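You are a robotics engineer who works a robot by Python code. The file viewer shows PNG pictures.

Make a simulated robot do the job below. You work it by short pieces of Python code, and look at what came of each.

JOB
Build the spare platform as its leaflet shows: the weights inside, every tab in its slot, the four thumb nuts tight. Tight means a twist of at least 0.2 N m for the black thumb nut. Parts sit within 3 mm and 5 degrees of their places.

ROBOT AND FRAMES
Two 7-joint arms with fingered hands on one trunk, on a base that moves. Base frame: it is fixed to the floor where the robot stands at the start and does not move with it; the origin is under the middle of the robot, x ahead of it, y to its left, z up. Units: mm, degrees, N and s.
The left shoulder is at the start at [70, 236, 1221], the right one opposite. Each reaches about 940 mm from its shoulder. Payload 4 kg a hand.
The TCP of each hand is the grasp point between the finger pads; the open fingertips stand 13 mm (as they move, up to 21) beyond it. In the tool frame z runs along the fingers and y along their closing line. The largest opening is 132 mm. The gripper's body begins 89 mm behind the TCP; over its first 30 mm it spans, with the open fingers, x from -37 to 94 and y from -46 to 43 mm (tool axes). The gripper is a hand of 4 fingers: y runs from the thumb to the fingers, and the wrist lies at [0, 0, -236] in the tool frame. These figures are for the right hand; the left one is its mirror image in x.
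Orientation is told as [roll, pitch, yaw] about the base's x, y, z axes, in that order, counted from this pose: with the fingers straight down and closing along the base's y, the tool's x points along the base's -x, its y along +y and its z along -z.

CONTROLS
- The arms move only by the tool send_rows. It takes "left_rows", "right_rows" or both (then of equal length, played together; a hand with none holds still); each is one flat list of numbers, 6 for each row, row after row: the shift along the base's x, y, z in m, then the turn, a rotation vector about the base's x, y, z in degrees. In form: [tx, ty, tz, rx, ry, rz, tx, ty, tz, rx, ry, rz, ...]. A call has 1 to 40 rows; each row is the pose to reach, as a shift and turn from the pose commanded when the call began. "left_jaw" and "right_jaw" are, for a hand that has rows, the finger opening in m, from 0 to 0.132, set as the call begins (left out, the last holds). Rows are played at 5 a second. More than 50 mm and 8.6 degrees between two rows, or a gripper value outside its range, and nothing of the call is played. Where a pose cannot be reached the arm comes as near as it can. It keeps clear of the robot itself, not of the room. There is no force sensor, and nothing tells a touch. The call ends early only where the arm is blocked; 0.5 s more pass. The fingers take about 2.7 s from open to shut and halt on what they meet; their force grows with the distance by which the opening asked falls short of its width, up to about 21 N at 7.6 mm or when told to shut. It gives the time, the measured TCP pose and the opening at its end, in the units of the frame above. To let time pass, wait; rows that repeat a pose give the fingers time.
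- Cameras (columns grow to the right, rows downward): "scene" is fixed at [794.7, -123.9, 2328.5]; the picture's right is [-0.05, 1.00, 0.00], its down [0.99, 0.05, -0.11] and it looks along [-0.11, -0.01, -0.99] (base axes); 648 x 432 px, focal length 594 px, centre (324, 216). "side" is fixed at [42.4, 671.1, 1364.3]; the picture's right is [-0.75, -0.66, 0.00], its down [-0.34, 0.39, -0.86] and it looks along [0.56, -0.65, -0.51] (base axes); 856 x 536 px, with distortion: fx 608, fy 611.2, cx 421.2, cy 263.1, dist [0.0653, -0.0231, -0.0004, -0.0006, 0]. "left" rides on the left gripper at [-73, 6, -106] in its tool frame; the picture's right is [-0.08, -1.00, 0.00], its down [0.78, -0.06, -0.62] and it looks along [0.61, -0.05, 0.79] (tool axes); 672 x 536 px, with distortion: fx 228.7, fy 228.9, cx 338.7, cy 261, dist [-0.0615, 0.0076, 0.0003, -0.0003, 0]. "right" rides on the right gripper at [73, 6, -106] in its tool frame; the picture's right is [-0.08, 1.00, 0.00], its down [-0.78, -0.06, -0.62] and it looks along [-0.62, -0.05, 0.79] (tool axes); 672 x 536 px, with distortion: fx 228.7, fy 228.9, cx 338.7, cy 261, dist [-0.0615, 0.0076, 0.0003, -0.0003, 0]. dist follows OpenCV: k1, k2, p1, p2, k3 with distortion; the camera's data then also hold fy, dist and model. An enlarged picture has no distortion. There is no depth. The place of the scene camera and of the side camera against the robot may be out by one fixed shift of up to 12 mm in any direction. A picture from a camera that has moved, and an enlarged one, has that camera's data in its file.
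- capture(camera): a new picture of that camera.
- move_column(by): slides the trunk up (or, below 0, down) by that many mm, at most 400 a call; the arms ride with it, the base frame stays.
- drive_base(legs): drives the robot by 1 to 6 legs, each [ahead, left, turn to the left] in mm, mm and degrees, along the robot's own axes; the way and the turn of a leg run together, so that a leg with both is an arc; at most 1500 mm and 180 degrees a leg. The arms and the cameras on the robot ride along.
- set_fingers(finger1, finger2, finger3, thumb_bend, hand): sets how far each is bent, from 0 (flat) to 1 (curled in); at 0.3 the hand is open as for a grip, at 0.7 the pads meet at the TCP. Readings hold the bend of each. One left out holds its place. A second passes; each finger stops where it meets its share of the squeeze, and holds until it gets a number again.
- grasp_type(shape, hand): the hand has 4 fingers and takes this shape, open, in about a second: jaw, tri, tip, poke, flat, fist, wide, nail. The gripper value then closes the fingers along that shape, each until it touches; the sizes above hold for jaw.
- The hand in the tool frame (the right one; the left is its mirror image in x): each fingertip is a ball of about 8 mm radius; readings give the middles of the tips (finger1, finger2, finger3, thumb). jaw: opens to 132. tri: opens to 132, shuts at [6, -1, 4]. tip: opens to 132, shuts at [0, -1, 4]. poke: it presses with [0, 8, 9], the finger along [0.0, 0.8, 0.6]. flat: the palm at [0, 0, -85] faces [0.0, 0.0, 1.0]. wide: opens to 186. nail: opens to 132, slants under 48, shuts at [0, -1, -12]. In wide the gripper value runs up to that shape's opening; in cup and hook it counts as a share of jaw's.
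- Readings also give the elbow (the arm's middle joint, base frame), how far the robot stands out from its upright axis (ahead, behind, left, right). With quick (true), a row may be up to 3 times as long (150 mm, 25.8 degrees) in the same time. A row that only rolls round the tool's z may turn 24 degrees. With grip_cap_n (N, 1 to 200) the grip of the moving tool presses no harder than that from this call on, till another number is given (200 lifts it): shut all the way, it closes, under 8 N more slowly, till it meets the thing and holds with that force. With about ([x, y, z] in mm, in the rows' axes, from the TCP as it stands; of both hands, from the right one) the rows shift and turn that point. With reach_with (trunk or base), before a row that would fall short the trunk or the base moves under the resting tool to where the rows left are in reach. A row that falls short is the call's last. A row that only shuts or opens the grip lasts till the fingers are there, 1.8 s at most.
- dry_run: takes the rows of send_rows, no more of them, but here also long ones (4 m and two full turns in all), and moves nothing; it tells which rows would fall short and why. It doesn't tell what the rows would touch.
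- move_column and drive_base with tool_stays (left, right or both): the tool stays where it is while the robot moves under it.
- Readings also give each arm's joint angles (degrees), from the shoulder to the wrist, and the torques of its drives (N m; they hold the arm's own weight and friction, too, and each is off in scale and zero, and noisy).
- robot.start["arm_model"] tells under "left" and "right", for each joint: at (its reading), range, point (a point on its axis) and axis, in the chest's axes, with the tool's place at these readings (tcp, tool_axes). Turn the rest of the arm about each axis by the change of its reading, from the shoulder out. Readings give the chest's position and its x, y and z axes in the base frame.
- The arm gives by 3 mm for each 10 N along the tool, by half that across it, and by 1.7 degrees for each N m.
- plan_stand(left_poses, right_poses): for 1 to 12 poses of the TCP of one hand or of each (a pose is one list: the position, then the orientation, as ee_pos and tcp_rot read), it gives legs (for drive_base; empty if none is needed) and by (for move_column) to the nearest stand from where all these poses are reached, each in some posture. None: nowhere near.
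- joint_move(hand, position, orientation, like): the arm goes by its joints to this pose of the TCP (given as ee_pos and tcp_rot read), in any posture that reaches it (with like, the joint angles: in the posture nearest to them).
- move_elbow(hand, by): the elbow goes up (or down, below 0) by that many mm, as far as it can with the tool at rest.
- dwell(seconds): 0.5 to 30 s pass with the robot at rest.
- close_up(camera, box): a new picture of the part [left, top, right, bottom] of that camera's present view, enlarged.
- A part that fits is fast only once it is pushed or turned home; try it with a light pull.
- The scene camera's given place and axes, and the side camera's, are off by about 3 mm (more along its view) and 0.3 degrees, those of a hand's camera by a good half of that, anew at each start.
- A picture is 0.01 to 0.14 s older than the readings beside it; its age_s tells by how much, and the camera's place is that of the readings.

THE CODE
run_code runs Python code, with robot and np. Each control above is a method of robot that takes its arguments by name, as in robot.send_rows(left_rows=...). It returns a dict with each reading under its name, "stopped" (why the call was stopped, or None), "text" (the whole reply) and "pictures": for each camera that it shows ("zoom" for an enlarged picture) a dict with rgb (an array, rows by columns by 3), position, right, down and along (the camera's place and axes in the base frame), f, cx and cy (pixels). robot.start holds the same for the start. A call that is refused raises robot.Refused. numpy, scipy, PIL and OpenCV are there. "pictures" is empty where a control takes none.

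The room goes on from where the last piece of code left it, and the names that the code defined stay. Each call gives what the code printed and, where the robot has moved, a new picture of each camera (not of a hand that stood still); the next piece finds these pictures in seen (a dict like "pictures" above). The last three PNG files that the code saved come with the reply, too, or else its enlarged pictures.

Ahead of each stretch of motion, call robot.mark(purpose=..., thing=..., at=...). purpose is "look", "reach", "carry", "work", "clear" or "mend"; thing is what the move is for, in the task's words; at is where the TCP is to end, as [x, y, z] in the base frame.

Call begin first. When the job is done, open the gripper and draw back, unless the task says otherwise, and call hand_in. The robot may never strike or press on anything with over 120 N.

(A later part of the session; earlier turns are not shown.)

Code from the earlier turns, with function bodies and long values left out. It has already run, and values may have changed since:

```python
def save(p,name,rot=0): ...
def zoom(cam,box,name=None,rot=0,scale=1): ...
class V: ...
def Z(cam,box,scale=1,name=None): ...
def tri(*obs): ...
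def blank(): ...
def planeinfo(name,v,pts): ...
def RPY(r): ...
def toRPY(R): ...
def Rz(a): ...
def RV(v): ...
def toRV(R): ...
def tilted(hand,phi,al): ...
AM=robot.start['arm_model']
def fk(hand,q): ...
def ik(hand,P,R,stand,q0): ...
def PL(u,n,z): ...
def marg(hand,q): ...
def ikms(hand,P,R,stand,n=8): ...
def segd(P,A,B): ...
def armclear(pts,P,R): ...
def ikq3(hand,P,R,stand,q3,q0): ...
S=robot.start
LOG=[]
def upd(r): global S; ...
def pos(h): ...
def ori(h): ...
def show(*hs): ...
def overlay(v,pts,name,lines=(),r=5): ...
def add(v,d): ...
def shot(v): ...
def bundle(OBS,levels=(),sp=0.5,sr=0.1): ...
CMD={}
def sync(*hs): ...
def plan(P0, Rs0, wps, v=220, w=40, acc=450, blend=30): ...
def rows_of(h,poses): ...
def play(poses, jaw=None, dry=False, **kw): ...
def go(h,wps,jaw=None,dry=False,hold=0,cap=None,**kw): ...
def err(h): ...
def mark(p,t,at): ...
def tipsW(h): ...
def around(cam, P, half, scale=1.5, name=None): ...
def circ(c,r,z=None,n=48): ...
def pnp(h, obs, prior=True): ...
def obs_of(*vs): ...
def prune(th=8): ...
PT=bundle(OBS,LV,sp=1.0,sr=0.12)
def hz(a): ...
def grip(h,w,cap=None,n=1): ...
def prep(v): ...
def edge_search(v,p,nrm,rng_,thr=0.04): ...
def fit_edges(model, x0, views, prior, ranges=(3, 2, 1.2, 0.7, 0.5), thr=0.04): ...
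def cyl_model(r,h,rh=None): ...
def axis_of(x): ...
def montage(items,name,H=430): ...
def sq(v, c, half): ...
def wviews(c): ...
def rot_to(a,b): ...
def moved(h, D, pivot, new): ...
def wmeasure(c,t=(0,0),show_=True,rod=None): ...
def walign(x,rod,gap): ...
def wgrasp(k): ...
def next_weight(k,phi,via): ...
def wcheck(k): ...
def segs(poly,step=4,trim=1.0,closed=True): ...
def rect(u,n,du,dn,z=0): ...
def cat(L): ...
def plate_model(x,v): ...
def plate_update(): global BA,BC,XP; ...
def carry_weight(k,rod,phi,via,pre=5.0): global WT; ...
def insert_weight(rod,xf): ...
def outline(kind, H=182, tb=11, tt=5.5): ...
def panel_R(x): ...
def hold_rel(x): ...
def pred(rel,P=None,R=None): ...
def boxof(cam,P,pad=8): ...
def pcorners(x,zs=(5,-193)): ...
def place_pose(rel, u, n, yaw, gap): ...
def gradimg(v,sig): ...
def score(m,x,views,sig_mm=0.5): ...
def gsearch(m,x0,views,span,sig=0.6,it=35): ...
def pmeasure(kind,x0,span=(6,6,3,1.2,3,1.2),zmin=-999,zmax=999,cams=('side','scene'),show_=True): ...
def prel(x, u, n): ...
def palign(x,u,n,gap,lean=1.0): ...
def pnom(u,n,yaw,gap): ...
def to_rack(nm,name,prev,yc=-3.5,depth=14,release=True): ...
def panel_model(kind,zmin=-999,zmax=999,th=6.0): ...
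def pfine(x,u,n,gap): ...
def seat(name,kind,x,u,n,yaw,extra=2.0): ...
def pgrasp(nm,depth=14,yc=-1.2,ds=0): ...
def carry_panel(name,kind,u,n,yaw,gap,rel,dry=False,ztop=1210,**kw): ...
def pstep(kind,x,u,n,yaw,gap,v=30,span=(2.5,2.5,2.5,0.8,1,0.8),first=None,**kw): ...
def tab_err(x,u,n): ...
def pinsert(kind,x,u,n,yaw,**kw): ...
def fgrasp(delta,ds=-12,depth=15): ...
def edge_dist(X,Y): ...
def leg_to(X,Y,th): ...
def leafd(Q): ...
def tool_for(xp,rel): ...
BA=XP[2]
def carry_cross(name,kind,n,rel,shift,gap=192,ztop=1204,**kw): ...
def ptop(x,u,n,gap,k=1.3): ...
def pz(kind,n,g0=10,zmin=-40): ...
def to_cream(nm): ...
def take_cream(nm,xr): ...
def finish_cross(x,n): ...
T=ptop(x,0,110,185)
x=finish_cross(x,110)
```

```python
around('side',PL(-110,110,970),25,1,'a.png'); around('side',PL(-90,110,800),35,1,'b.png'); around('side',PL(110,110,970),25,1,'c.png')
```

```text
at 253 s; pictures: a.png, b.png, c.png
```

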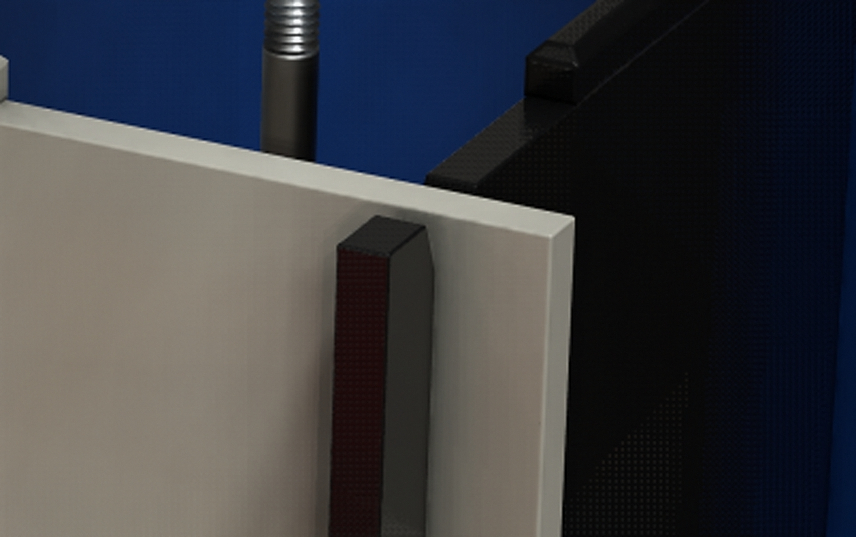

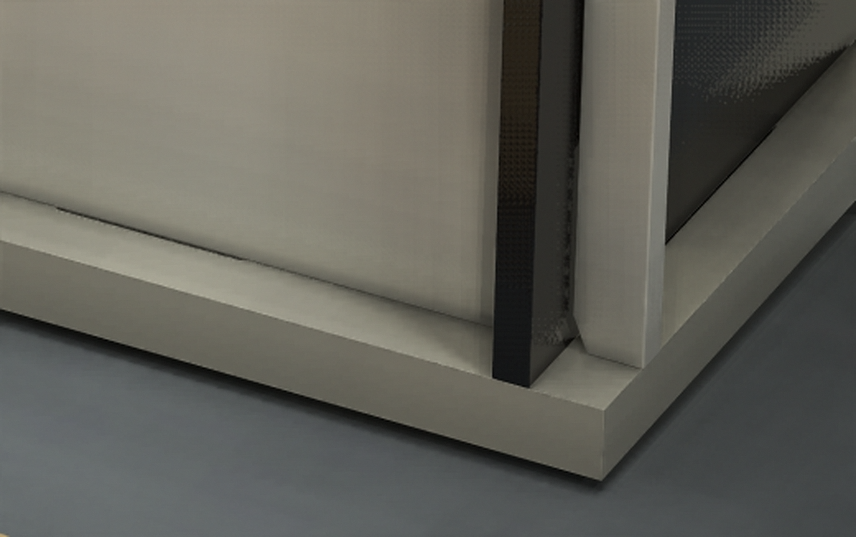

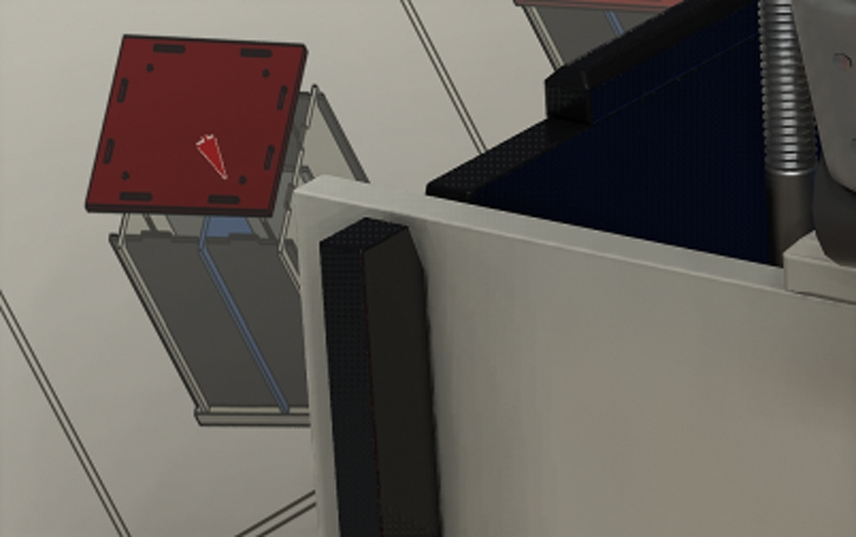

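```python
print({k:np.round(v,1).tolist() for k,v in PT.items()})
def lid_R(x): return Rz(x[3])@RV([x[4],x[5],0])
def lid_model(sw=3.4,rh=3.75,half=125):
    A=[segs(rect(0,0,half,half),step=6,trim=2)]
    for a in(-1,1):
        for b in(-1,1):
            A.append(segs(rect(110*a,60*b,sw,17.0+sw),step=5,trim=1.5)); A.append(segs(rect(45*b,110*a,12.0+sw,sw),step=5,trim=1.5))
            t=np.linspace(0,2*np.pi,12,endpoint=False); A.append((np.c_[80*a+rh*np.cos(t),80*b+rh*np.sin(t),0*t],np.c_[-np.sin(t),np.cos(t),0*t]))
    P0,T0=cat(A)
    def m(x,v):
        R=lid_R(x); return x[:3]+P0@R.T,T0@R.T
    return m
def lid_corners(x,half=125): return x[:3]+np.array(rect(0,0,half,half))@lid_R(x).T
lx0=np.array([608.7,337,821,10.8,0,0])
vs_=[Z(c,boxof(c,lid_corners(lx0)),1.5) for c in('side','scene')]
for sw,rh in((3.2,3.5),(3.5,3.75),(3.8,4),(4.1,4.3)):
    lx,info=fit_edges(lid_model(sw,rh),lx0,vs_,np.array([3,3,3,1,1,1.]),ranges=(2,1.2,0.8,0.6)); print(sw,lx,info)
montage([(v_,[(lid_model(3.5)(lx,v_)[0],(0,255,0))]) for v_ in vs_],'a.png',H=640)
```

```text
{'bNR': [640.8, -287.1, 794.7], 'bNL': [585.7, -43.5, 794.8], 'bFL': [829.1, 12.3, 794.8], 'bFR': [885.1, -231.8, 794.8], 'rodNR': [675.2, -232.9, 1000.3], 'rodNL': [639.7, -77.0, 1000.4], 'rodFL': [795.5, -41.4, 1000.4], 'rodFR': [831.1, -197.4, 1000.4], 'sl_N1': [641.2, -220.5, 794.8], 'sl_N2': [614.6, -103.4, 794.9], 'sl_M1': [748.9, -196.0, 794.8], 'sl_M2': [722.2, -79.1, 794.8], 'sl_F1': [856.2, -171.6, 794.8], 'sl_R1': [715.8, -255.0, 794.9], 'sl_R2': [804.0, -235.0, 794.8], 'sl_C1': [691.2, -147.6, 794.8], 'sl_C2': [779.5, -127.5, 794.9], 'sl_L1': [666.8, -40.1, 794.9], 'sl_L2': [754.9, -20.1, 794.9], 'rk_s1': [640.1, -321.3, 790.7], 'rk_s2': [881.9, -275.0, 790.7], 'tr_s1': [549.0, 21.9, 790.7], 'tr_s2': [521.1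, 168.2, 790.7], 'tr_s3': [800.6, 70.6, 790.7], 'w1': [552.9, 150.9, 820.4], 'w2': [617.9, 163.3, 820.4], 'w3': [682.7, 175.9, 820.3], 'w4': [747.6, 188.4, 820.3], 'n1': [573.8, 42.8, 805.2], 'n2': [654.7, 59.6, 805.2], 'n3': [724.0, 78.1, 805.0], 'n4': [768.1, 80.2, 805.1], 'pg1': [564.0, 91.8, 804.7], 'pg2': [629.1, 104.2, 804.4], 'pg3': [694.0, 116.7, 804.4], 'pg4': [759.1, 129.1, 804.5], 'lhNR': [545.6, 243.2, 821.2], 'lhNL': [515.4, 400.7, 821.1], 'lhFL': [672.6, 430.8, 821.1], 'lhFR': [702.8, 273.4, 821.1], 'lNR': [509.8, 190.7, 821.0], 'lNL': [462.4, 435.8, 821.0], 'lFL': [707.8, 483.3, 821.0], 'lFR': [754.9, 237.8, 821.2], 'pF_blue': [933.5, -530.8, 983.6], 'pF_black2': [924.4, -483.7, 983.3], 'pF_cream2': [915.3, -436.0, 983.8], 'pF_grey': [906.3, -389.0, 983.3], 'pF_cream1': [897.3, -342.0, 983.8], 'pF_black1': [887.6, -294.4, 983.6], 'pN_blue': [687.6, -577.6, 984.5], 'pN_cream1': [651.6, -388.8, 984.7], 'pN_black1': [642.7, -341.5, 984.9], 'pN_cream2': [669.8, -482.6, 985.7], 'pN_grey': [660.5, -436.0, 983.5]}
3.2 [608.94 337.2  820.83  10.84   0.01  -0.06] [('side', 223, 344), ('scene', 215, 344)]
3.5 [608.85 337.2  820.8   10.86  -0.03  -0.03] [('side', 295, 344), ('scene', 186, 344)]
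3.8 [608.78 337.18 820.84  10.85  -0.02  -0.01] [('side', 245, 344), ('scene', 115, 344)]
4.1 [609.2  337.21 820.79  10.84   0.02   0.12] [('side', 179, 360), ('scene', 148, 360)]
at 253 s; pictures: a.png
```

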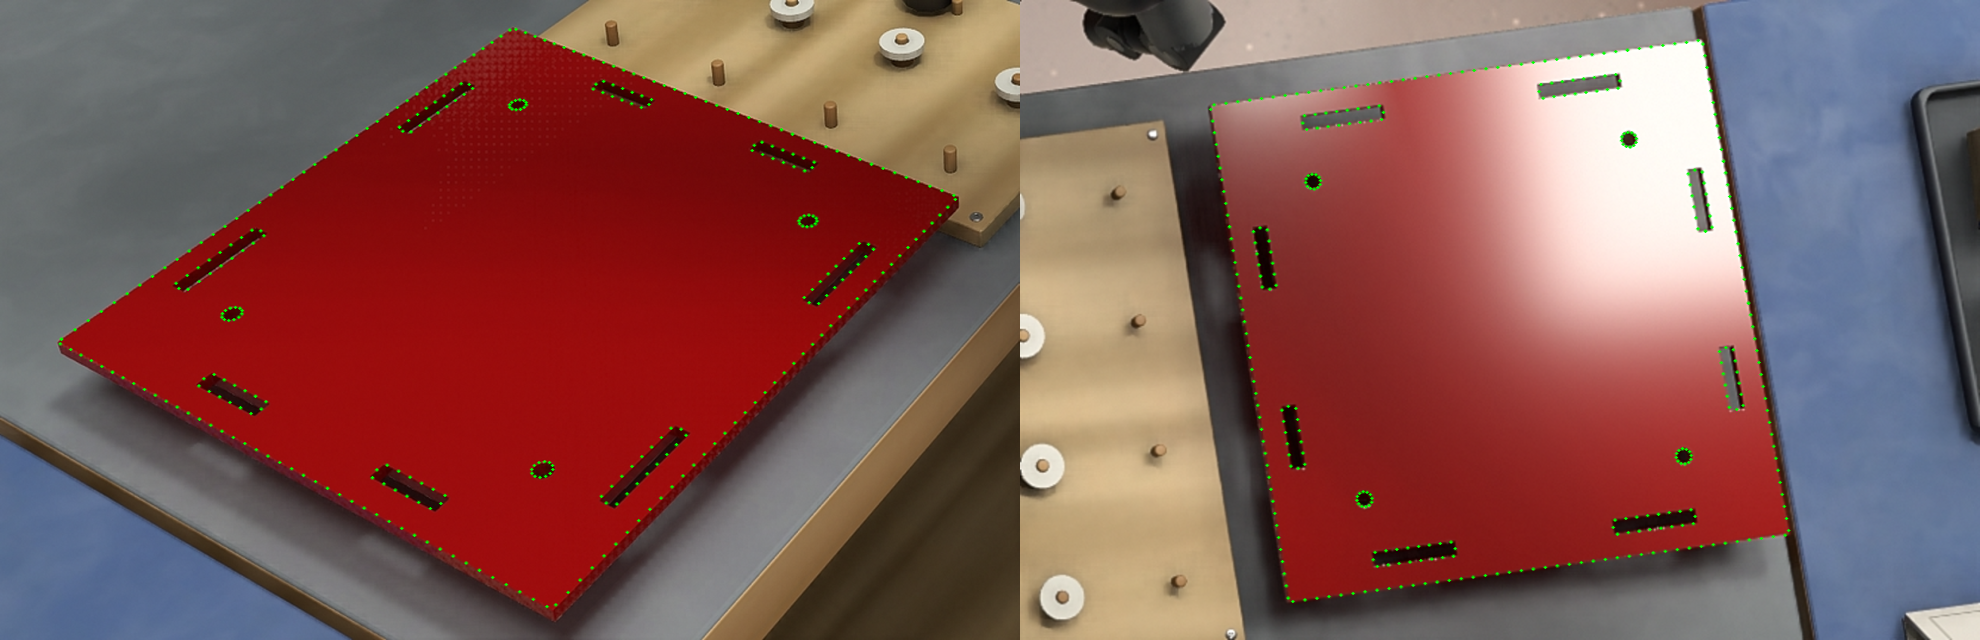

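```python
lx=np.array([608.85,337.2,820.8,10.86,0,0]); lidm=lid_model(3.5,3.75)
# bend -> tip table from the log
tb=np.array([[L_['right_bend'][1],*L_['right_fingertips'][1][1:],L_['right_gripper_width']] for L_ in LOG if 'right_bend' in L_])
for b in np.unique(tb[:,0]): print(b,tb[tb[:,0]==b].mean(0)[1:],(tb[:,0]==b).sum())
TILT=27; YT=28
def lid_hand(h,c,yaw,dz=-11.3,out=0):
    # c: middle of the lid's underside
    s=1 if h=='left' else -1; en=s*hz(yaw+90); ez=np.array([0,0,1.]); t=np.radians(TILT)
    y=np.cos(t)*en-np.sin(t)*ez; z=-(np.sin(t)*en+np.cos(t)*ez); R=np.array([np.cross(y,z),y,z]).T
    return np.array(c)+en*(125+out)+ez*dz-R@[0,YT,5],R
c0=lx[:3]-[0,0,6]; c1=PL(0,0,976.8)
keys=[('pick',c0,10.86),('up',c0+[0,0,215],10.86),('mid',(c0+c1)/2*[1,1,0]+[0,0,1030],12),('over',c1+[0,0,55],BA),('seat',c1,BA)]
nw=hz(100.75)
def survey(stand):
    print('stand',stand)
    for h,q in(('left',[145,37,-105,136,-70,43,-70]),('right',[106,0,-119,89,-56,18,-90])):
        q=np.array(q,float)
        for nm,c,yw in keys:
            P,R=lid_hand(h,c,yw); q,e,pts=ik(h,P,R,stand,q); print('  ',h,nm,np.round(q),round(e,1),'elb',np.round(pts[3]),round(pts[3]@nw))
print([AM[h]['range'] for h in('left','right')])
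survey((207.8,-128,5,1343)); survey((207.8,-128,5,1250)); survey((185,30,10.8,1250))
print(robot.plan_stand(**{h+'_poses':[[*map(float,lid_hand(h,c,yw)[0]),*map(float,toRPY(lid_hand(h,c,yw)[1]))] for nm,c,yw in keys] for h in('left','right')})['text'])
```

```text
0.3 [ 73.4   5.  132. ] 36
0.59 [26.2   5.1  35.66] 5
0.61 [22.65  5.38 31.07] 4
0.64 [17.57  4.98 20.14] 15
0.65 [16.8  5.1 19. ] 2
0.67 [13.3  5.8 11.9] 1
0.69 [8.7 4.9 2.8] 1
0.7 [7.77 5.02 1.24] 22
0.71 [5.92 4.68 0.71] 18
[[[-66.0, 170.0], [-23.0, 147.0], [-147.0, 147.0], [2.0, 144.0], [-84.0, 84.0], [-115.0, 115.0], [-172.0, 172.0]], [[-66.0, 170.0], [-23.0, 147.0], [-147.0, 147.0], [2.0, 144.0], [-84.0, 84.0], [-115.0, 115.0], [-172.0, 172.0]]]
stand (207.8, -128, 5, 1343)
   left pick [  76.   69. -122.   64.  -41.   40. -170.] 0.0 elb [ 367.  439. 1290.] 363
   left up [ 134.   80. -147.   82.  -74.   35. -172.] 8.7 elb [ 299.  457. 1379.] 394
   left mid [  96.   73. -102.  111.  -64.   18. -132.] 0.0 elb [ 356.  446. 1351.] 372
   left over [  95.   39. -101.  109.  -55.    7. -101.] 0.0 elb [ 523.  334. 1361.] 230
   left seat [  86.   39. -100.  106.  -53.    2. -107.] 0.0 elb [ 525.  331. 1319.] 227
   right pick [  55.  -23.  -83.   38.  -52.  -15. -142.] 14.2 elb [ 534. -170. 1171.] -267
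   right up [  93.  -20. -101.   63.  -54.   13.  -97.] 0.0 elb [ 595. -180. 1356.] -288
   right mid [  96.   18. -103.   97.  -52.   12. -105.] 0.0 elb [ 638. -407. 1372.] -519
   right over [ 101.   46. -111.   97.  -57.   25. -132.] 0.0 elb [ 574. -561. 1383.] -658
   right seat [  93.   45. -109.   94.  -54.   21. -136.] 0.0 elb [ 580. -556. 1349.] -655
stand (207.8, -128, 5, 1250)
   left pick [  99.   76. -132.   75.  -55.   37. -172.] 0.0 elb [ 332.  453. 1247.] 383
   left up [ 144.   76. -147.   81.  -84.   38. -172.] 24.6 elb [ 303.  452. 1315.] 388
   left mid [ 116.   72. -109.  113.  -71.   27. -127.] 0.0 elb [ 350.  445. 1301.] 371
   left over [ 109.   39. -103.  111.  -56.   17.  -94.] 0.0 elb [ 510.  333. 1336.] 232
   left seat [ 100.   39. -102.  110.  -55.   11.  -98.] 0.0 elb [ 519.  334. 1297.] 231
   right pick [  74.  -23. -100.   50.  -53.    2. -114.] 0.0 elb [ 574. -167. 1163.] -271
   right up [ 107.  -19. -101.   67.  -51.   24.  -88.] 0.0 elb [ 585. -185. 1340.] -291
   right mid [ 108.   19. -103.   99.  -53.   22.  -98.] 0.0 elb [ 624. -411. 1349.] -520
   right over [ 114.   45. -114.   99.  -60.   34. -128.] 0.0 elb [ 559. -561. 1349.] -655
   right seat [ 106.   46. -112.   98.  -58.   29. -130.] 0.0 elb [ 568. -562. 1314.] -658
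stand (185, 30, 10.8, 1250)
   left pick [  80.   68. -103.   96.  -55.   18. -151.] 0.0 elb [ 300.  609. 1216.] 542
   left up [ 122.   71. -118.  105.  -74.   33. -142.] 0.0 elb [ 271.  611. 1313.] 550
   left mid [ 109.   45. -104.  114.  -58.   21. -103.] 0.0 elb [ 415.  541. 1333.] 455
   left over [ 107.    7. -101.   90.  -52.   17.  -86.] 0.0 elb [ 533.  347. 1348.] 241
   left seat [ 100.    6. -101.   89.  -52.   11.  -90.] 0.0 elb [ 543.  348. 1305.] 240
   right pick [  77.   14. -100.   90.  -51.   -5. -108.] 0.0 elb [ 633. -176. 1167.] -291
   right up [ 108.   15. -101.  102.  -52.   15.  -86.] 0.0 elb [ 629. -187. 1350.] -301
   right mid [ 111.   50. -106.  112.  -60.   25. -112.] 0.0 elb [ 569. -387. 1332.] -486
   right over [ 126.   63. -129.   90.  -72.   41. -154.] 0.0 elb [ 503. -453. 1341.] -538
   right seat [ 116.   65. -124.   90.  -69.   36. -155.] 0.0 elb [ 509. -457. 1310.] -543
legs: [[75.0, 150.0, 0.0], [0.0, 0.0, 15.0]]
by: 100.0
at 253 s; pictures: scene, side
```

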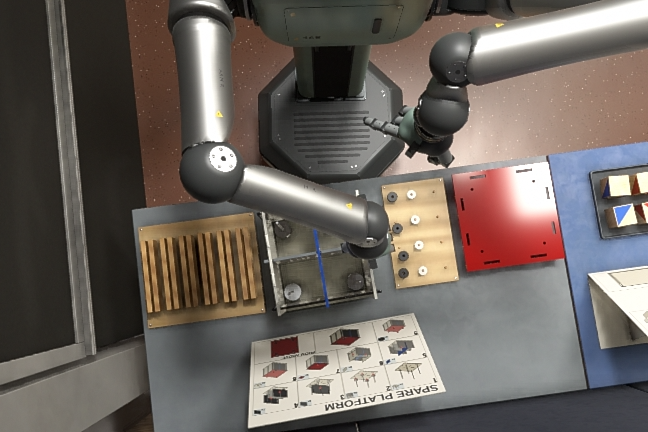

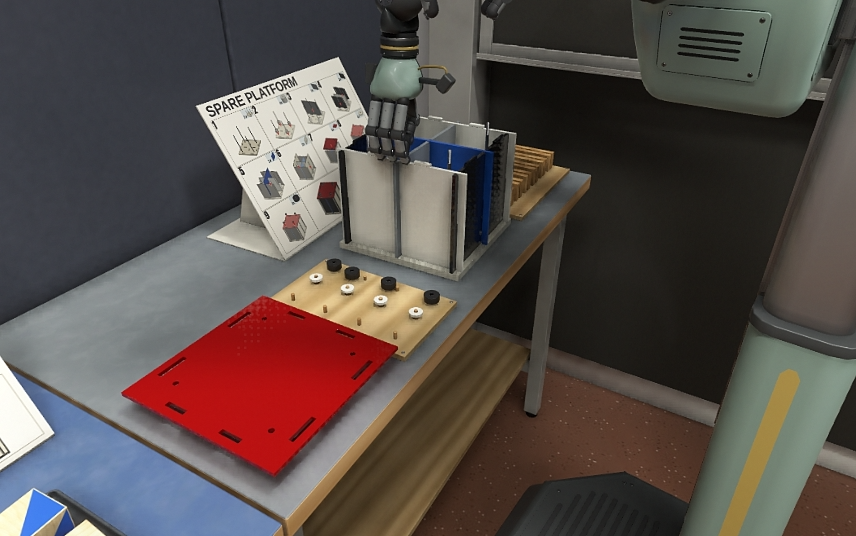

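```python
lo_,hi_=np.array(AM['right']['range']).T
def margins(stand,verbose=False):
    worst=999; W=None
    for h,q in(('left',[100,40,-105,100,-55,20,-120]),('right',[100,20,-105,95,-55,15,-110])):
        q0=np.array(q,float); L=[(nm,*lid_hand(h,c,yw)) for nm,c,yw in keys]
        if h=='right':
            L+=[(k,np.r_[PT[k][:2],800],RPY([0,0,40])) for k in('n1','n4','pg1','pg4')]+[(k+'up',np.r_[PT[k][:2],1030],RPY([0,0,40])) for k in('n1','pg4')]+[(k,PT[k]+[0,0,10],RPY([0,0,40])) for k in('rodNR','rodNL','rodFL','rodFR')]
        for nm,P,R in L:
            q,e,pts=ik(h,P,R,stand,q0); m=np.minimum(q-lo_,hi_-q); m[3]=min(q[3]-25,144-q[3]); mm=m.min()-5*e
            if verbose: print('  ',h,nm,np.round(q),round(e,1),'elb',np.round(pts[3]),round(pts[3]@nw))
            if mm<worst: worst=mm; W=(h,nm,int(m.argmin())+1)
    return worst,W
res=[]
for Y in(-20,30,80):
    for ed in(290,330):
        for th in(0,6,12):
            for zc in(1280,1343):
                X=524-(ed+(13.5+Y)*0.187)/0.982; st=(round(X),Y,th,zc); res.append((*margins(st),st))
res.sort(key=lambda r:-r[0])
for r in res[:12]: print(r)
margins(res[0][2],True)
```

```text
(np.float64(11.79214160860658), ('right', 'seat', 7), (211, 80, 0, 1343))
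(np.float64(11.232799321650827), ('right', 'rodNR', 5), (220, 30, 6, 1343))
(np.float64(10.316059161554254), ('right', 'rodNR', 5), (211, 80, 0, 1280))
(np.float64(10.102016920720573), ('left', 'pick', 7), (230, -20, 12, 1343))
(np.float64(9.406045142195731), ('right', 'seat', 7), (170, 80, 6, 1343))
(np.float64(9.018349905424875), ('right', 'rodNR', 5), (189, -20, 12, 1280))
(np.float64(8.464234810644005), ('right', 'rodNR', 5), (180, 30, 12, 1343))
(np.float64(8.440214650033695), ('right', 'rodNR', 5), (211, 80, 6, 1343))
(np.float64(8.418330559692606), ('right', 'pg4', 2), (220, 30, 0, 1280))
(np.float64(7.6098454068012575), ('right', 'rodNR', 5), (170, 80, 6, 1280))
(np.float64(7.265465157000028), ('left', 'up', 5), (180, 30, 6, 1280))
(np.float64(7.115737349305798), ('right', 'pg4', 2), (230, -20, 6, 1343))
   left pick [  45.   79.  -84.  102.  -41.    8. -152.] 0.0 elb [ 350.  651. 1275.] 574
   left up [  -3.  110.  -19.  124.  -41.   24. -132.] 0.0 elb [ 312.  646. 1451.] 577
   left mid [ 91.  57. -98. 126. -58.   1. -99.] 0.0 elb [ 494.  590. 1345.] 488
   left over [  95.   14. -101.   99.  -53.   -1.  -82.] 0.0 elb [ 621.  373. 1366.] 251
   left seat [  86.   14. -100.   96.  -53.   -6.  -88.] 0.0 elb [ 621.  372. 1315.] 250
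   right pick [  65.    6. -101.   80.  -48.   -8. -124.] 0.0 elb [ 591. -163. 1191.] -270
   right up [  95.    9. -101.  102.  -52.    6.  -96.] 0.0 elb [ 624. -180. 1370.] -294
   right mid [  98.   42. -106.  108.  -56.   18. -123.] 0.0 elb [ 554. -365. 1375.] -462
   right over [ 110.   52. -127.   83.  -61.   41. -159.] 0.0 elb [ 504. -412. 1406.] -499
   right seat [ 102.   51. -125.   80.  -57.   38. -160.] 0.0 elb [ 514. -409. 1375.] -498
   right n1 [  74.   14. -116.  102.  -63.  -21.   47.] 0.0 elb [ 605. -210. 1238.] -319
   right n4 [  72.   -1. -108.   52.  -66.   -3.   15.] 0.0 elb [ 606. -118. 1231.] -229
   right pg1 [  74.    5. -116.   98.  -64.  -19.   52.] 0.0 elb [ 609. -160. 1235.] -270
   right pg4 [  70.   -9. -106.   44.  -68.   -4.   14.] 0.0 elb [ 594.  -71. 1223.] -181
   right n1up [ 114.   14. -115.  126.  -61.    8.   69.] 0.0 elb [ 596. -208. 1475.] -316
   right pg4up [ 108.   -4. -120.   76.  -64.   25.   41.] 0.0 elb [ 610. -103. 1437.] -214
   right rodNR [ 112.   55. -123.  114.  -71.    5.   16.] 0.0 elb [ 486. -426. 1411.] -509
   right rodNL [ 111.   34. -121.  122.  -65.    5.   45.] 0.0 elb [ 566. -325. 1440.] -425
   right rodFL [ 106.   18. -122.   84.  -65.   19.   26.] 0.0 elb [ 607. -235. 1425.] -344
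   right rodFR [ 105.   31. -124.   75.  -68.   19.    4.] 0.0 elb [ 581. -312. 1410.] -415
at 253 s; pictures: none, as the robot has not moved
```

```python
NS=(215,40,6.0)
def rel(P,R,new=NS):
    x,y,h=S['robot x, y, heading']; D=Rz(h-new[2]); return D@(np.array(P)-[new[0],new[1],0])+[x,y,0],D@R
def yawpath(R0_,R1_,sgn):
    pass
sync('left'); 
hp={h:lid_hand(h,c0,10.86) for h in('left','right')}
preR=rel(hp['right'][0]+[0,0,225],hp['right'][1]); preL=rel(hp['left'][0]+[0,0,130],hp['left'][1])
print(preR[0],toRPY(preR[1]),preL[0],toRPY(preL[1]))
PR,RR=CMD['right']; PLf,RLf=CMD['left']
wR=[(PR+[0,0,55],RR),((PR+preR[0])/2*[1,1,0]+[0,0,1075],RPY([0,0,100])),preR]
wL=[(PLf*0.45+preL[0]*0.55+[0,30,0],RPY([0,0,75])),preL]
cpath=[(c0,10.86),(c0+[0,0,50],10.86),(PL(-10,410,1025),11.5),(PL(0,200,1035),12.5),(c1+[0,0,55],BA),(c1,BA)]
def dense(P,R,wps,k=3):
    out=[]
    for Q,T in wps:
        rv=toRV(T@R.T)
        for i in range(1,k+1): out.append((P+(Q-P)*i/k,RV(rv*i/k)@R))
        P,R=Q,T
    return out
dR=dense(PR,RR,wR+[rel(*lid_hand('right',c,yw)) for c,yw in cpath],4); dL=dense(PLf,RLf,[(PLf,RLf)]+wL+[rel(*lid_hand('left',c,yw)) for c,yw in cpath],4)
play({'left':dL,'right':dR},dry=True)
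show('left')
```

```text
[ 624.3    61.47 1045.67] [ -27.      0.   -170.14] [589.26 263.09 950.67] [-27.     0.     9.86]
every row is in reach
left fingertips at the last pose, as now bent (base frame): [[721.0, -183.0, 964.0], [698.0, -188.0, 964.0], [663.0, -129.0, 948.0], [711.0, -249.0, 998.0]]
right fingertips at the last pose, as now bent (base frame): [[771.0, -424.0, 971.0], [749.0, -428.0, 971.0], [726.0, -433.0, 971.0], [742.0, -395.0, 991.0]]
t 253.0 stopped None base [207.8, -128.0, 5.0] chest [214.2, -124.8, 1343.1]
  left [538.1, 37.2, 1237.3] [0.2, 0.0, 144.6] w 53.8 q [145.0, 37.0, -105.4, 136.0, -70.1, 43.1, 60.4] elb [418.5, 312.4, 1581.6] 
    tips [[-22.8, 34.9, 4.5], [0.3, 35.7, 5.5], [23.8, 99.6, -9.6], [-0.4, -36.0, 3.3]] [0.54, 0.54, 0.03, 0.54]
at 253 s; pictures: scene, side
```

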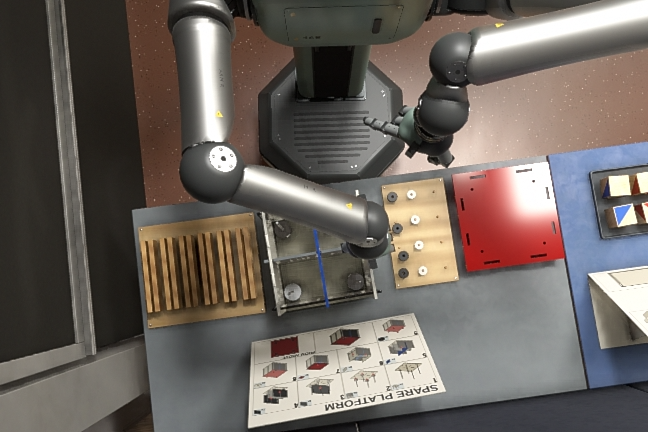

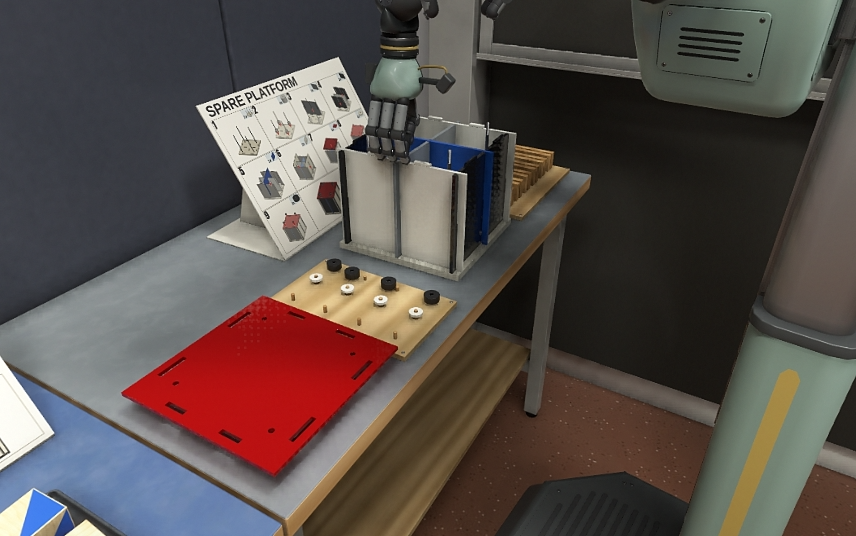

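```python
mark('reach','red lid',hp['left'][0]+[0,0,130])
upd(robot.grasp_type(shape='jaw',hand='left')); sync('left')
PLf,RLf=CMD['left']
pR=plan(PR,RR,wR,v=140,w=38,acc=300,blend=40); pL=plan(PLf,RLf,wL,v=140,w=38,acc=300,blend=60); print(len(pR),len(pL))
r=play({'left':pL,'right':pR},jaw={'left':66,'right':66},grip_cap_n=200); show('left','right')
if not r['stopped']:
    leg=leg_to(*NS); print(leg); upd(robot.drive_base(legs=[leg])); show('left','right')
```

```text
28 21
t 260.6 stopped None base [207.8, -128.1, 5.0] chest [214.8, -124.8, 1344.5]
  left [589.4, 261.1, 952.7] [-27.2, 0.3, 9.7] w 65.2 q [102.9, 82.2, -124.5, 110.7, -54.6, 17.2, -147.0] elb [303.5, 458.9, 1343.9] 
    tips [[-23.3, 41.4, 4.6], [0.0, 41.6, 4.5], [22.9, 41.1, 5.3], [0.1, -42.5, 3.9]] [0.5, 0.5, 0.5, 0.5]
  right [624.5, 60.5, 1046.6] [-27.1, 0.0, -170.7] w 65.3 q [120.2, 0.5, -128.9, 107.8, -17.9, 11.7, -73.2] elb [607.9, -307.8, 1500.4] 
    tips [[22.5, 41.0, 5.2], [0.0, 40.8, 5.4], [-23.2, 40.0, 6.3], [0.4, -42.3, 3.8]] [0.5, 0.5, 0.5, 0.5]
[23.2788190896769, 166.63812655582993, 1.0]
t 262.8 stopped None base [220.1, 36.5, 6.2] chest [221.9, 41.3, 1345.1]
  left [589.6, 435.0, 952.1] [-27.1, 0.3, 10.7] w 65.2 q [103.0, 82.3, -124.5, 110.9, -54.7, 17.1, -147.0] elb [300.2, 623.2, 1344.4] 
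    tips [[-23.3, 41.4, 4.6], [0.0, 41.6, 4.5], [22.9, 41.1, 5.3], [0.1, -42.5, 3.9]] [0.5, 0.5, 0.5, 0.5]
  right [628.3, 234.1, 1046.1] [-27.0, 0.0, -169.4] w 65.3 q [120.2, 0.5, -128.9, 107.9, -17.9, 11.7, -73.2] elb [618.8, -138.2, 1502.3] 
    tips [[22.5, 41.0, 5.2], [0.0, 40.8, 5.4], [-23.2, 40.0, 6.3], [0.4, -42.3, 3.8]] [0.5, 0.5, 0.5, 0.5]
at 263 s; pictures: scene, right, left, side
```

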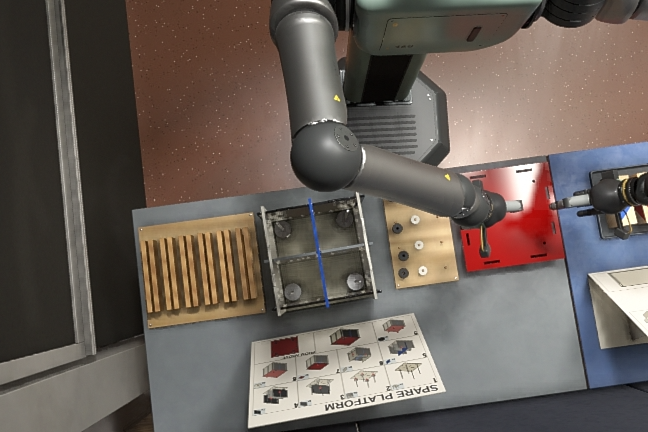

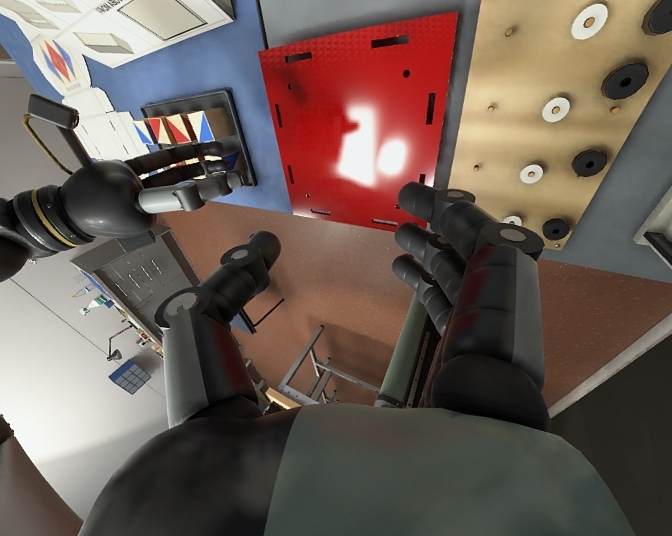

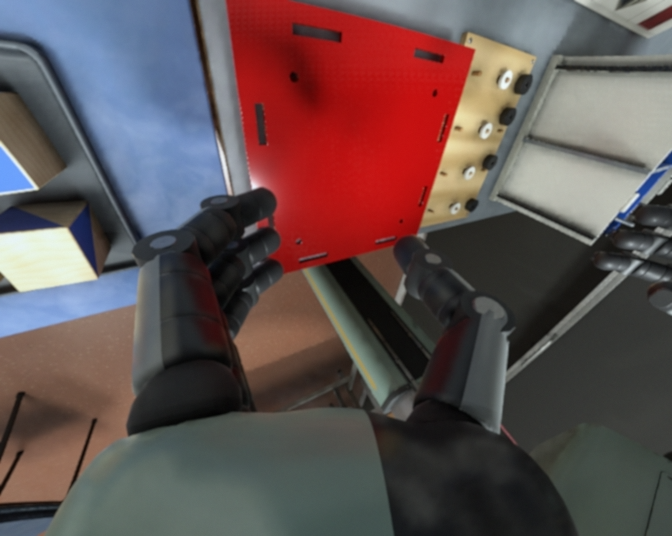

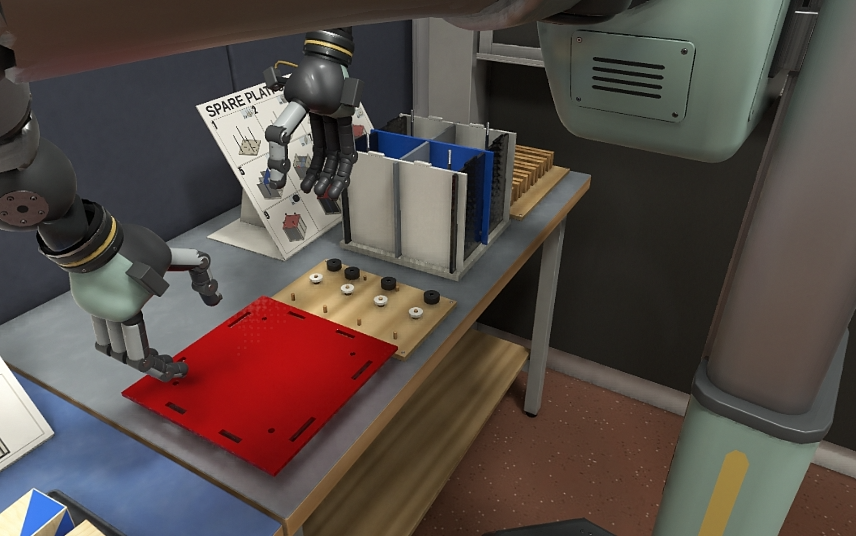

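```python
mark('reach','red lid',hp['left'][0])
sync('left','right')
def go2(W,jaw=None,hold=0,v=120,w=30,acc=250,blend=20,**kw):
    ps={h:plan(*CMD[h],wp,v=v,w=w,acc=acc,blend=blend) for h,wp in W.items()}
    n=max(len(p) for p in ps.values())
    for h,p in ps.items():
        if len(p)<n:   # stretch the shorter path over the same time
            K=[CMD[h]]+p; q=[]
            for k in range(1,n+1):
                s=k*len(p)/n; i=min(int(s),len(p)-1); f=s-i; q.append((K[i][0]*(1-f)+K[i+1][0]*f,RV(f*toRV(K[i+1][1]@K[i][1].T))@K[i][1]))
            ps[h]=q
    return play({h:p+[p[-1]]*hold for h,p in ps.items()},jaw=jaw,**kw)
go2({h:[(hp[h][0]+[0,0,36],hp[h][1])] for h in hp},hold=1); show('left','right')
def lidrel(h,x):
    return (tipsW(h)-x[:3])@lid_R(x)+[0,0,6]
for h in hp: print(h,err(h),'\n',lidrel(h,lx))
def sph(v,c,r):
    d=c-v.pose()[0]; d/=np.linalg.norm(d); e1=np.cross(d,[0,0,1.]); e1/=np.linalg.norm(e1); e2=np.cross(d,e1); t=np.linspace(0,2*np.pi,24,endpoint=False)
    return c+r*(np.outer(np.cos(t),e1)+np.outer(np.sin(t),e2))
def tipview(hs,name,cams=('side','scene'),H=400,half=40):
    it=[]
    for h in hs:
        T=tipsW(h)
        for c in cams:
            v=around(c,T[1],half if c=='side' else half*0.7,1); it.append((v,[(sph(v,t,8),(0,255,0)) for t in T]))
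    montage(it,name,H)
tipview(['left'],'a.png',H=520); tipview(['right'],'b.png',H=520)
```

```text
t 265.4 stopped None base [220.1, 36.4, 6.2] chest [223.4, 40.5, 1348.0]
  left [590.5, 435.8, 857.1] [-27.1, 0.3, 10.7] w 65.2 q [87.6, 74.3, -127.1, 101.1, -38.1, 16.1, -150.1] elb [346.6, 617.1, 1325.8] 
    tips [[-23.3, 41.4, 4.6], [0.0, 41.6, 4.5], [22.9, 41.1, 5.3], [0.1, -42.5, 3.9]] [0.5, 0.5, 0.5, 0.5]
  right [627.3, 237.2, 859.4] [-27.1, 0.0, -169.4] w 65.3 q [86.8, 0.7, -126.7, 90.7, -26.1, -1.3, -95.8] elb [656.3, -131.5, 1310.3] 
    tips [[22.5, 41.0, 5.2], [0.0, 40.8, 5.4], [-23.2, 40.0, 6.3], [0.4, -42.3, 3.8]] [0.5, 0.5, 0.5, 0.5]
left (array([ 0.93, -1.89,  0.43]), array([-0.15,  0.28, -0.16])) 
 [[ 23.83 134.99  19.22]
 [  0.53 135.27  19.34]
 [-22.37 134.53  18.98]
 [  0.43  60.68  58.19]]
right (array([-0.83,  0.49,  2.73]), array([ 0.1 ,  0.02, -0.26])) 
 [[  21.62 -135.92   21.29]
 [  -0.88 -135.55   21.21]
 [ -24.07 -134.32   20.77]
 [  -0.14  -62.3    60.49]]
at 265 s; pictures: scene, right, left, side, a.png, b.png
```

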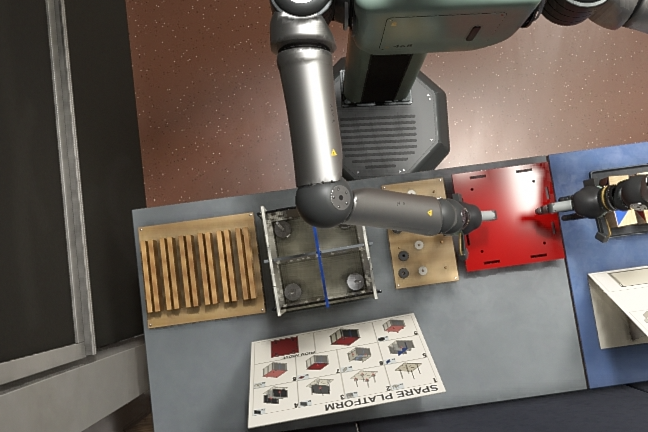

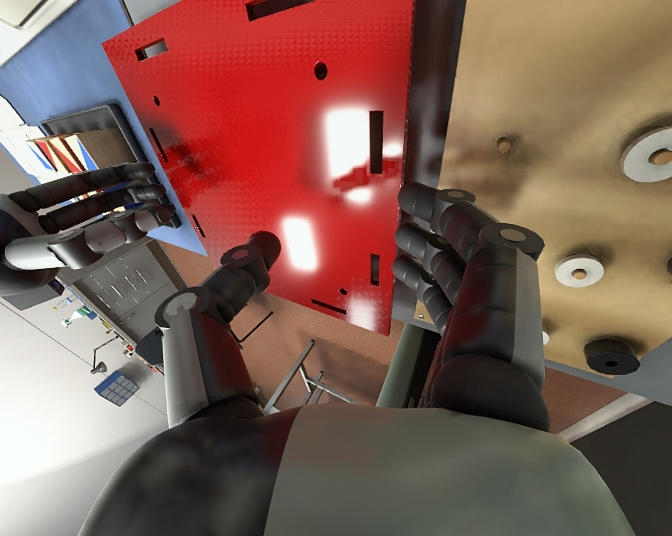

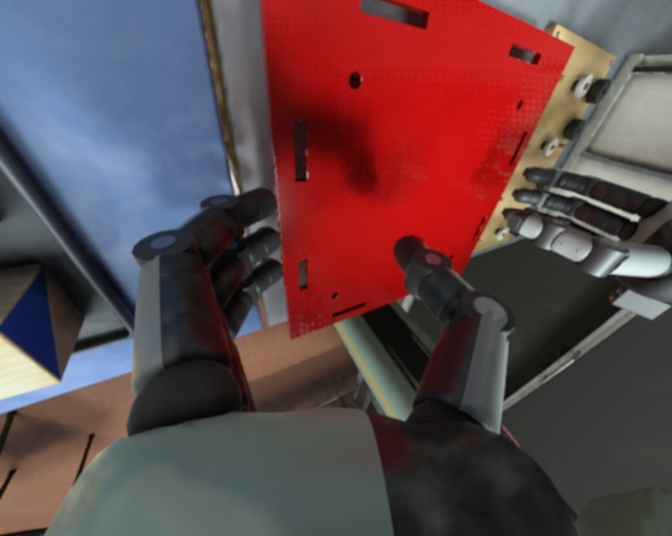

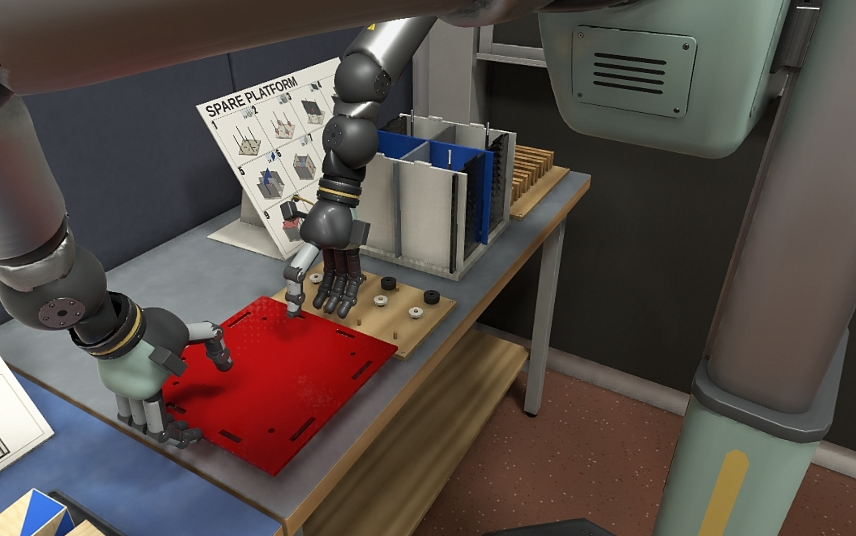

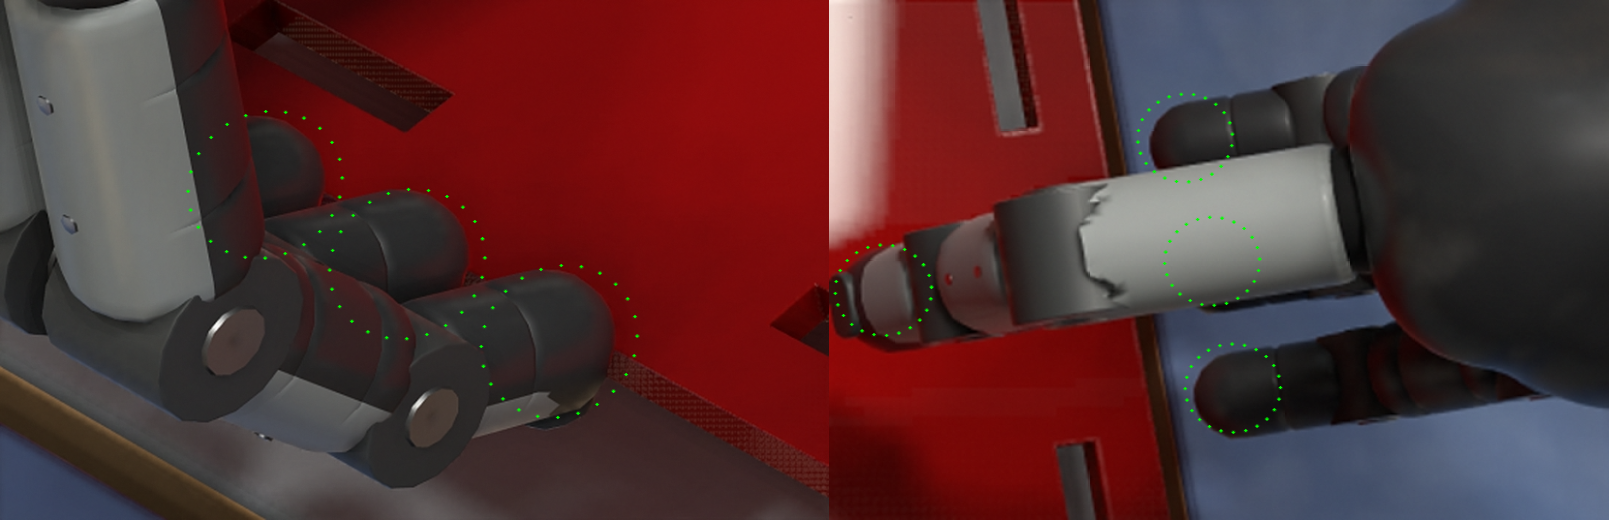

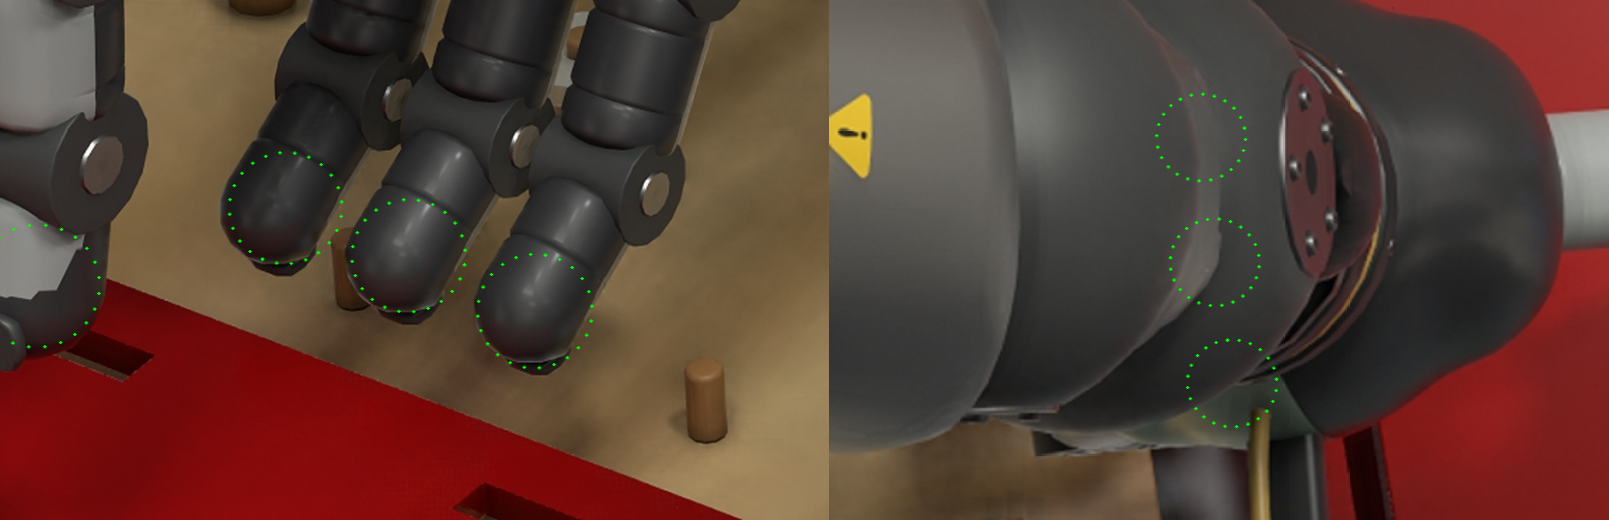

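```python
enL=hz(10.86+90)
go2({'left':[(CMD['left'][0]+[0,0,-36.3],CMD['left'][1])],'right':[(CMD['right'][0]-enL*0.8+[0,0,-37.5],CMD['right'][1])]},v=50,acc=150,hold=1)
for h in hp: print(h,err(h),'\n',lidrel(h,lx))
ok=all(np.abs(lidrel(h,lx)[:3,2]+17).max()<3 for h in hp) and not S['stopped']
if ok:
    for h in('left','right'): upd(robot.set_fingers(finger1=0.58,finger3=0.58,hand=h))
    show('left','right')
    for h in hp: print(h,err(h),'\n',lidrel(h,lx))
def lmeasure(x0,span=None,show_=True,name='a.png',prior=(3,3,3,1,1,1.)):
    vs_=[Z(c,boxof(c,lid_corners(x0)),1.5) for c in('side','scene')]
    x=gsearch(lidm,x0,vs_,span) if span is not None else x0
    x,info=fit_edges(lidm,x,vs_,np.array(prior),ranges=(1.5,1.0,0.8,0.6)); print('lid',x,info)
    if show_: montage([(v_,[(lidm(x,v_)[0],(0,255,0))]) for v_ in vs_],name,H=600)
    return x
lx=lmeasure(lx)
```

```text
left (array([ 1.03, -1.29,  0.83]), array([-0.15,  0.28, -0.16])) 
 [[ 24.04 135.56 -16.68]
 [  0.74 135.84 -16.56]
 [-22.16 135.1  -16.92]
 [  0.64  61.25  22.29]]
right (array([-0.58,  0.17,  0.53]), array([ 0.1 ,  0.02, -0.36])) 
 [[  21.75 -137.11  -18.41]
 [  -0.75 -136.7   -18.49]
 [ -23.94 -135.43  -18.93]
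 [   0.11  -63.46   20.79]]
t 268.9 stopped None base [220.1, 36.4, 6.2] chest [222.4, 40.5, 1343.6]
  left [590.8, 436.5, 821.3] [-27.1, 0.2, 10.7] w 60.3 q [82.5, 70.8, -127.7, 96.9, -32.5, 16.4, -150.4] elb [361.7, 610.2, 1309.0] 
    tips [[-23.2, 30.3, 5.2], [0.0, 41.6, 4.5], [23.7, 30.2, 5.8], [0.1, -42.5, 3.9]] [0.57, 0.5, 0.57, 0.5]
  right [627.9, 236.1, 819.8] [-27.1, 0.0, -169.5] w 60.5 q [80.8, 0.8, -125.9, 85.7, -26.5, -2.1, -100.9] elb [644.5, -132.6, 1269.4] 
    tips [[23.4, 30.3, 4.1], [0.0, 40.8, 5.4], [-23.8, 30.0, 5.8], [0.4, -42.3, 3.8]] [0.57, 0.5, 0.57, 0.5]
left (array([ 1.23, -1.19,  0.93]), array([-0.14,  0.18, -0.16])) 
 [[ 24.19 125.46 -12.01]
 [  1.   135.91 -16.46]
 [-22.72 125.23 -12.34]
 [  0.83  61.31  22.39]]
right (array([-0.38,  0.17,  0.63]), array([ 0.1 ,  0.02, -0.36])) 
 [[  22.9  -128.13  -12.45]
 [  -0.55 -136.74  -18.39]
 [ -24.29 -126.79  -13.83]
 [   0.31  -63.49   20.89]]
lid [608.85 337.25 820.81  10.87  -0.06  -0.02] [('side', 243, 344), ('scene', 184, 344)]
at 269 s; pictures: scene, right, left, side, a.png
```

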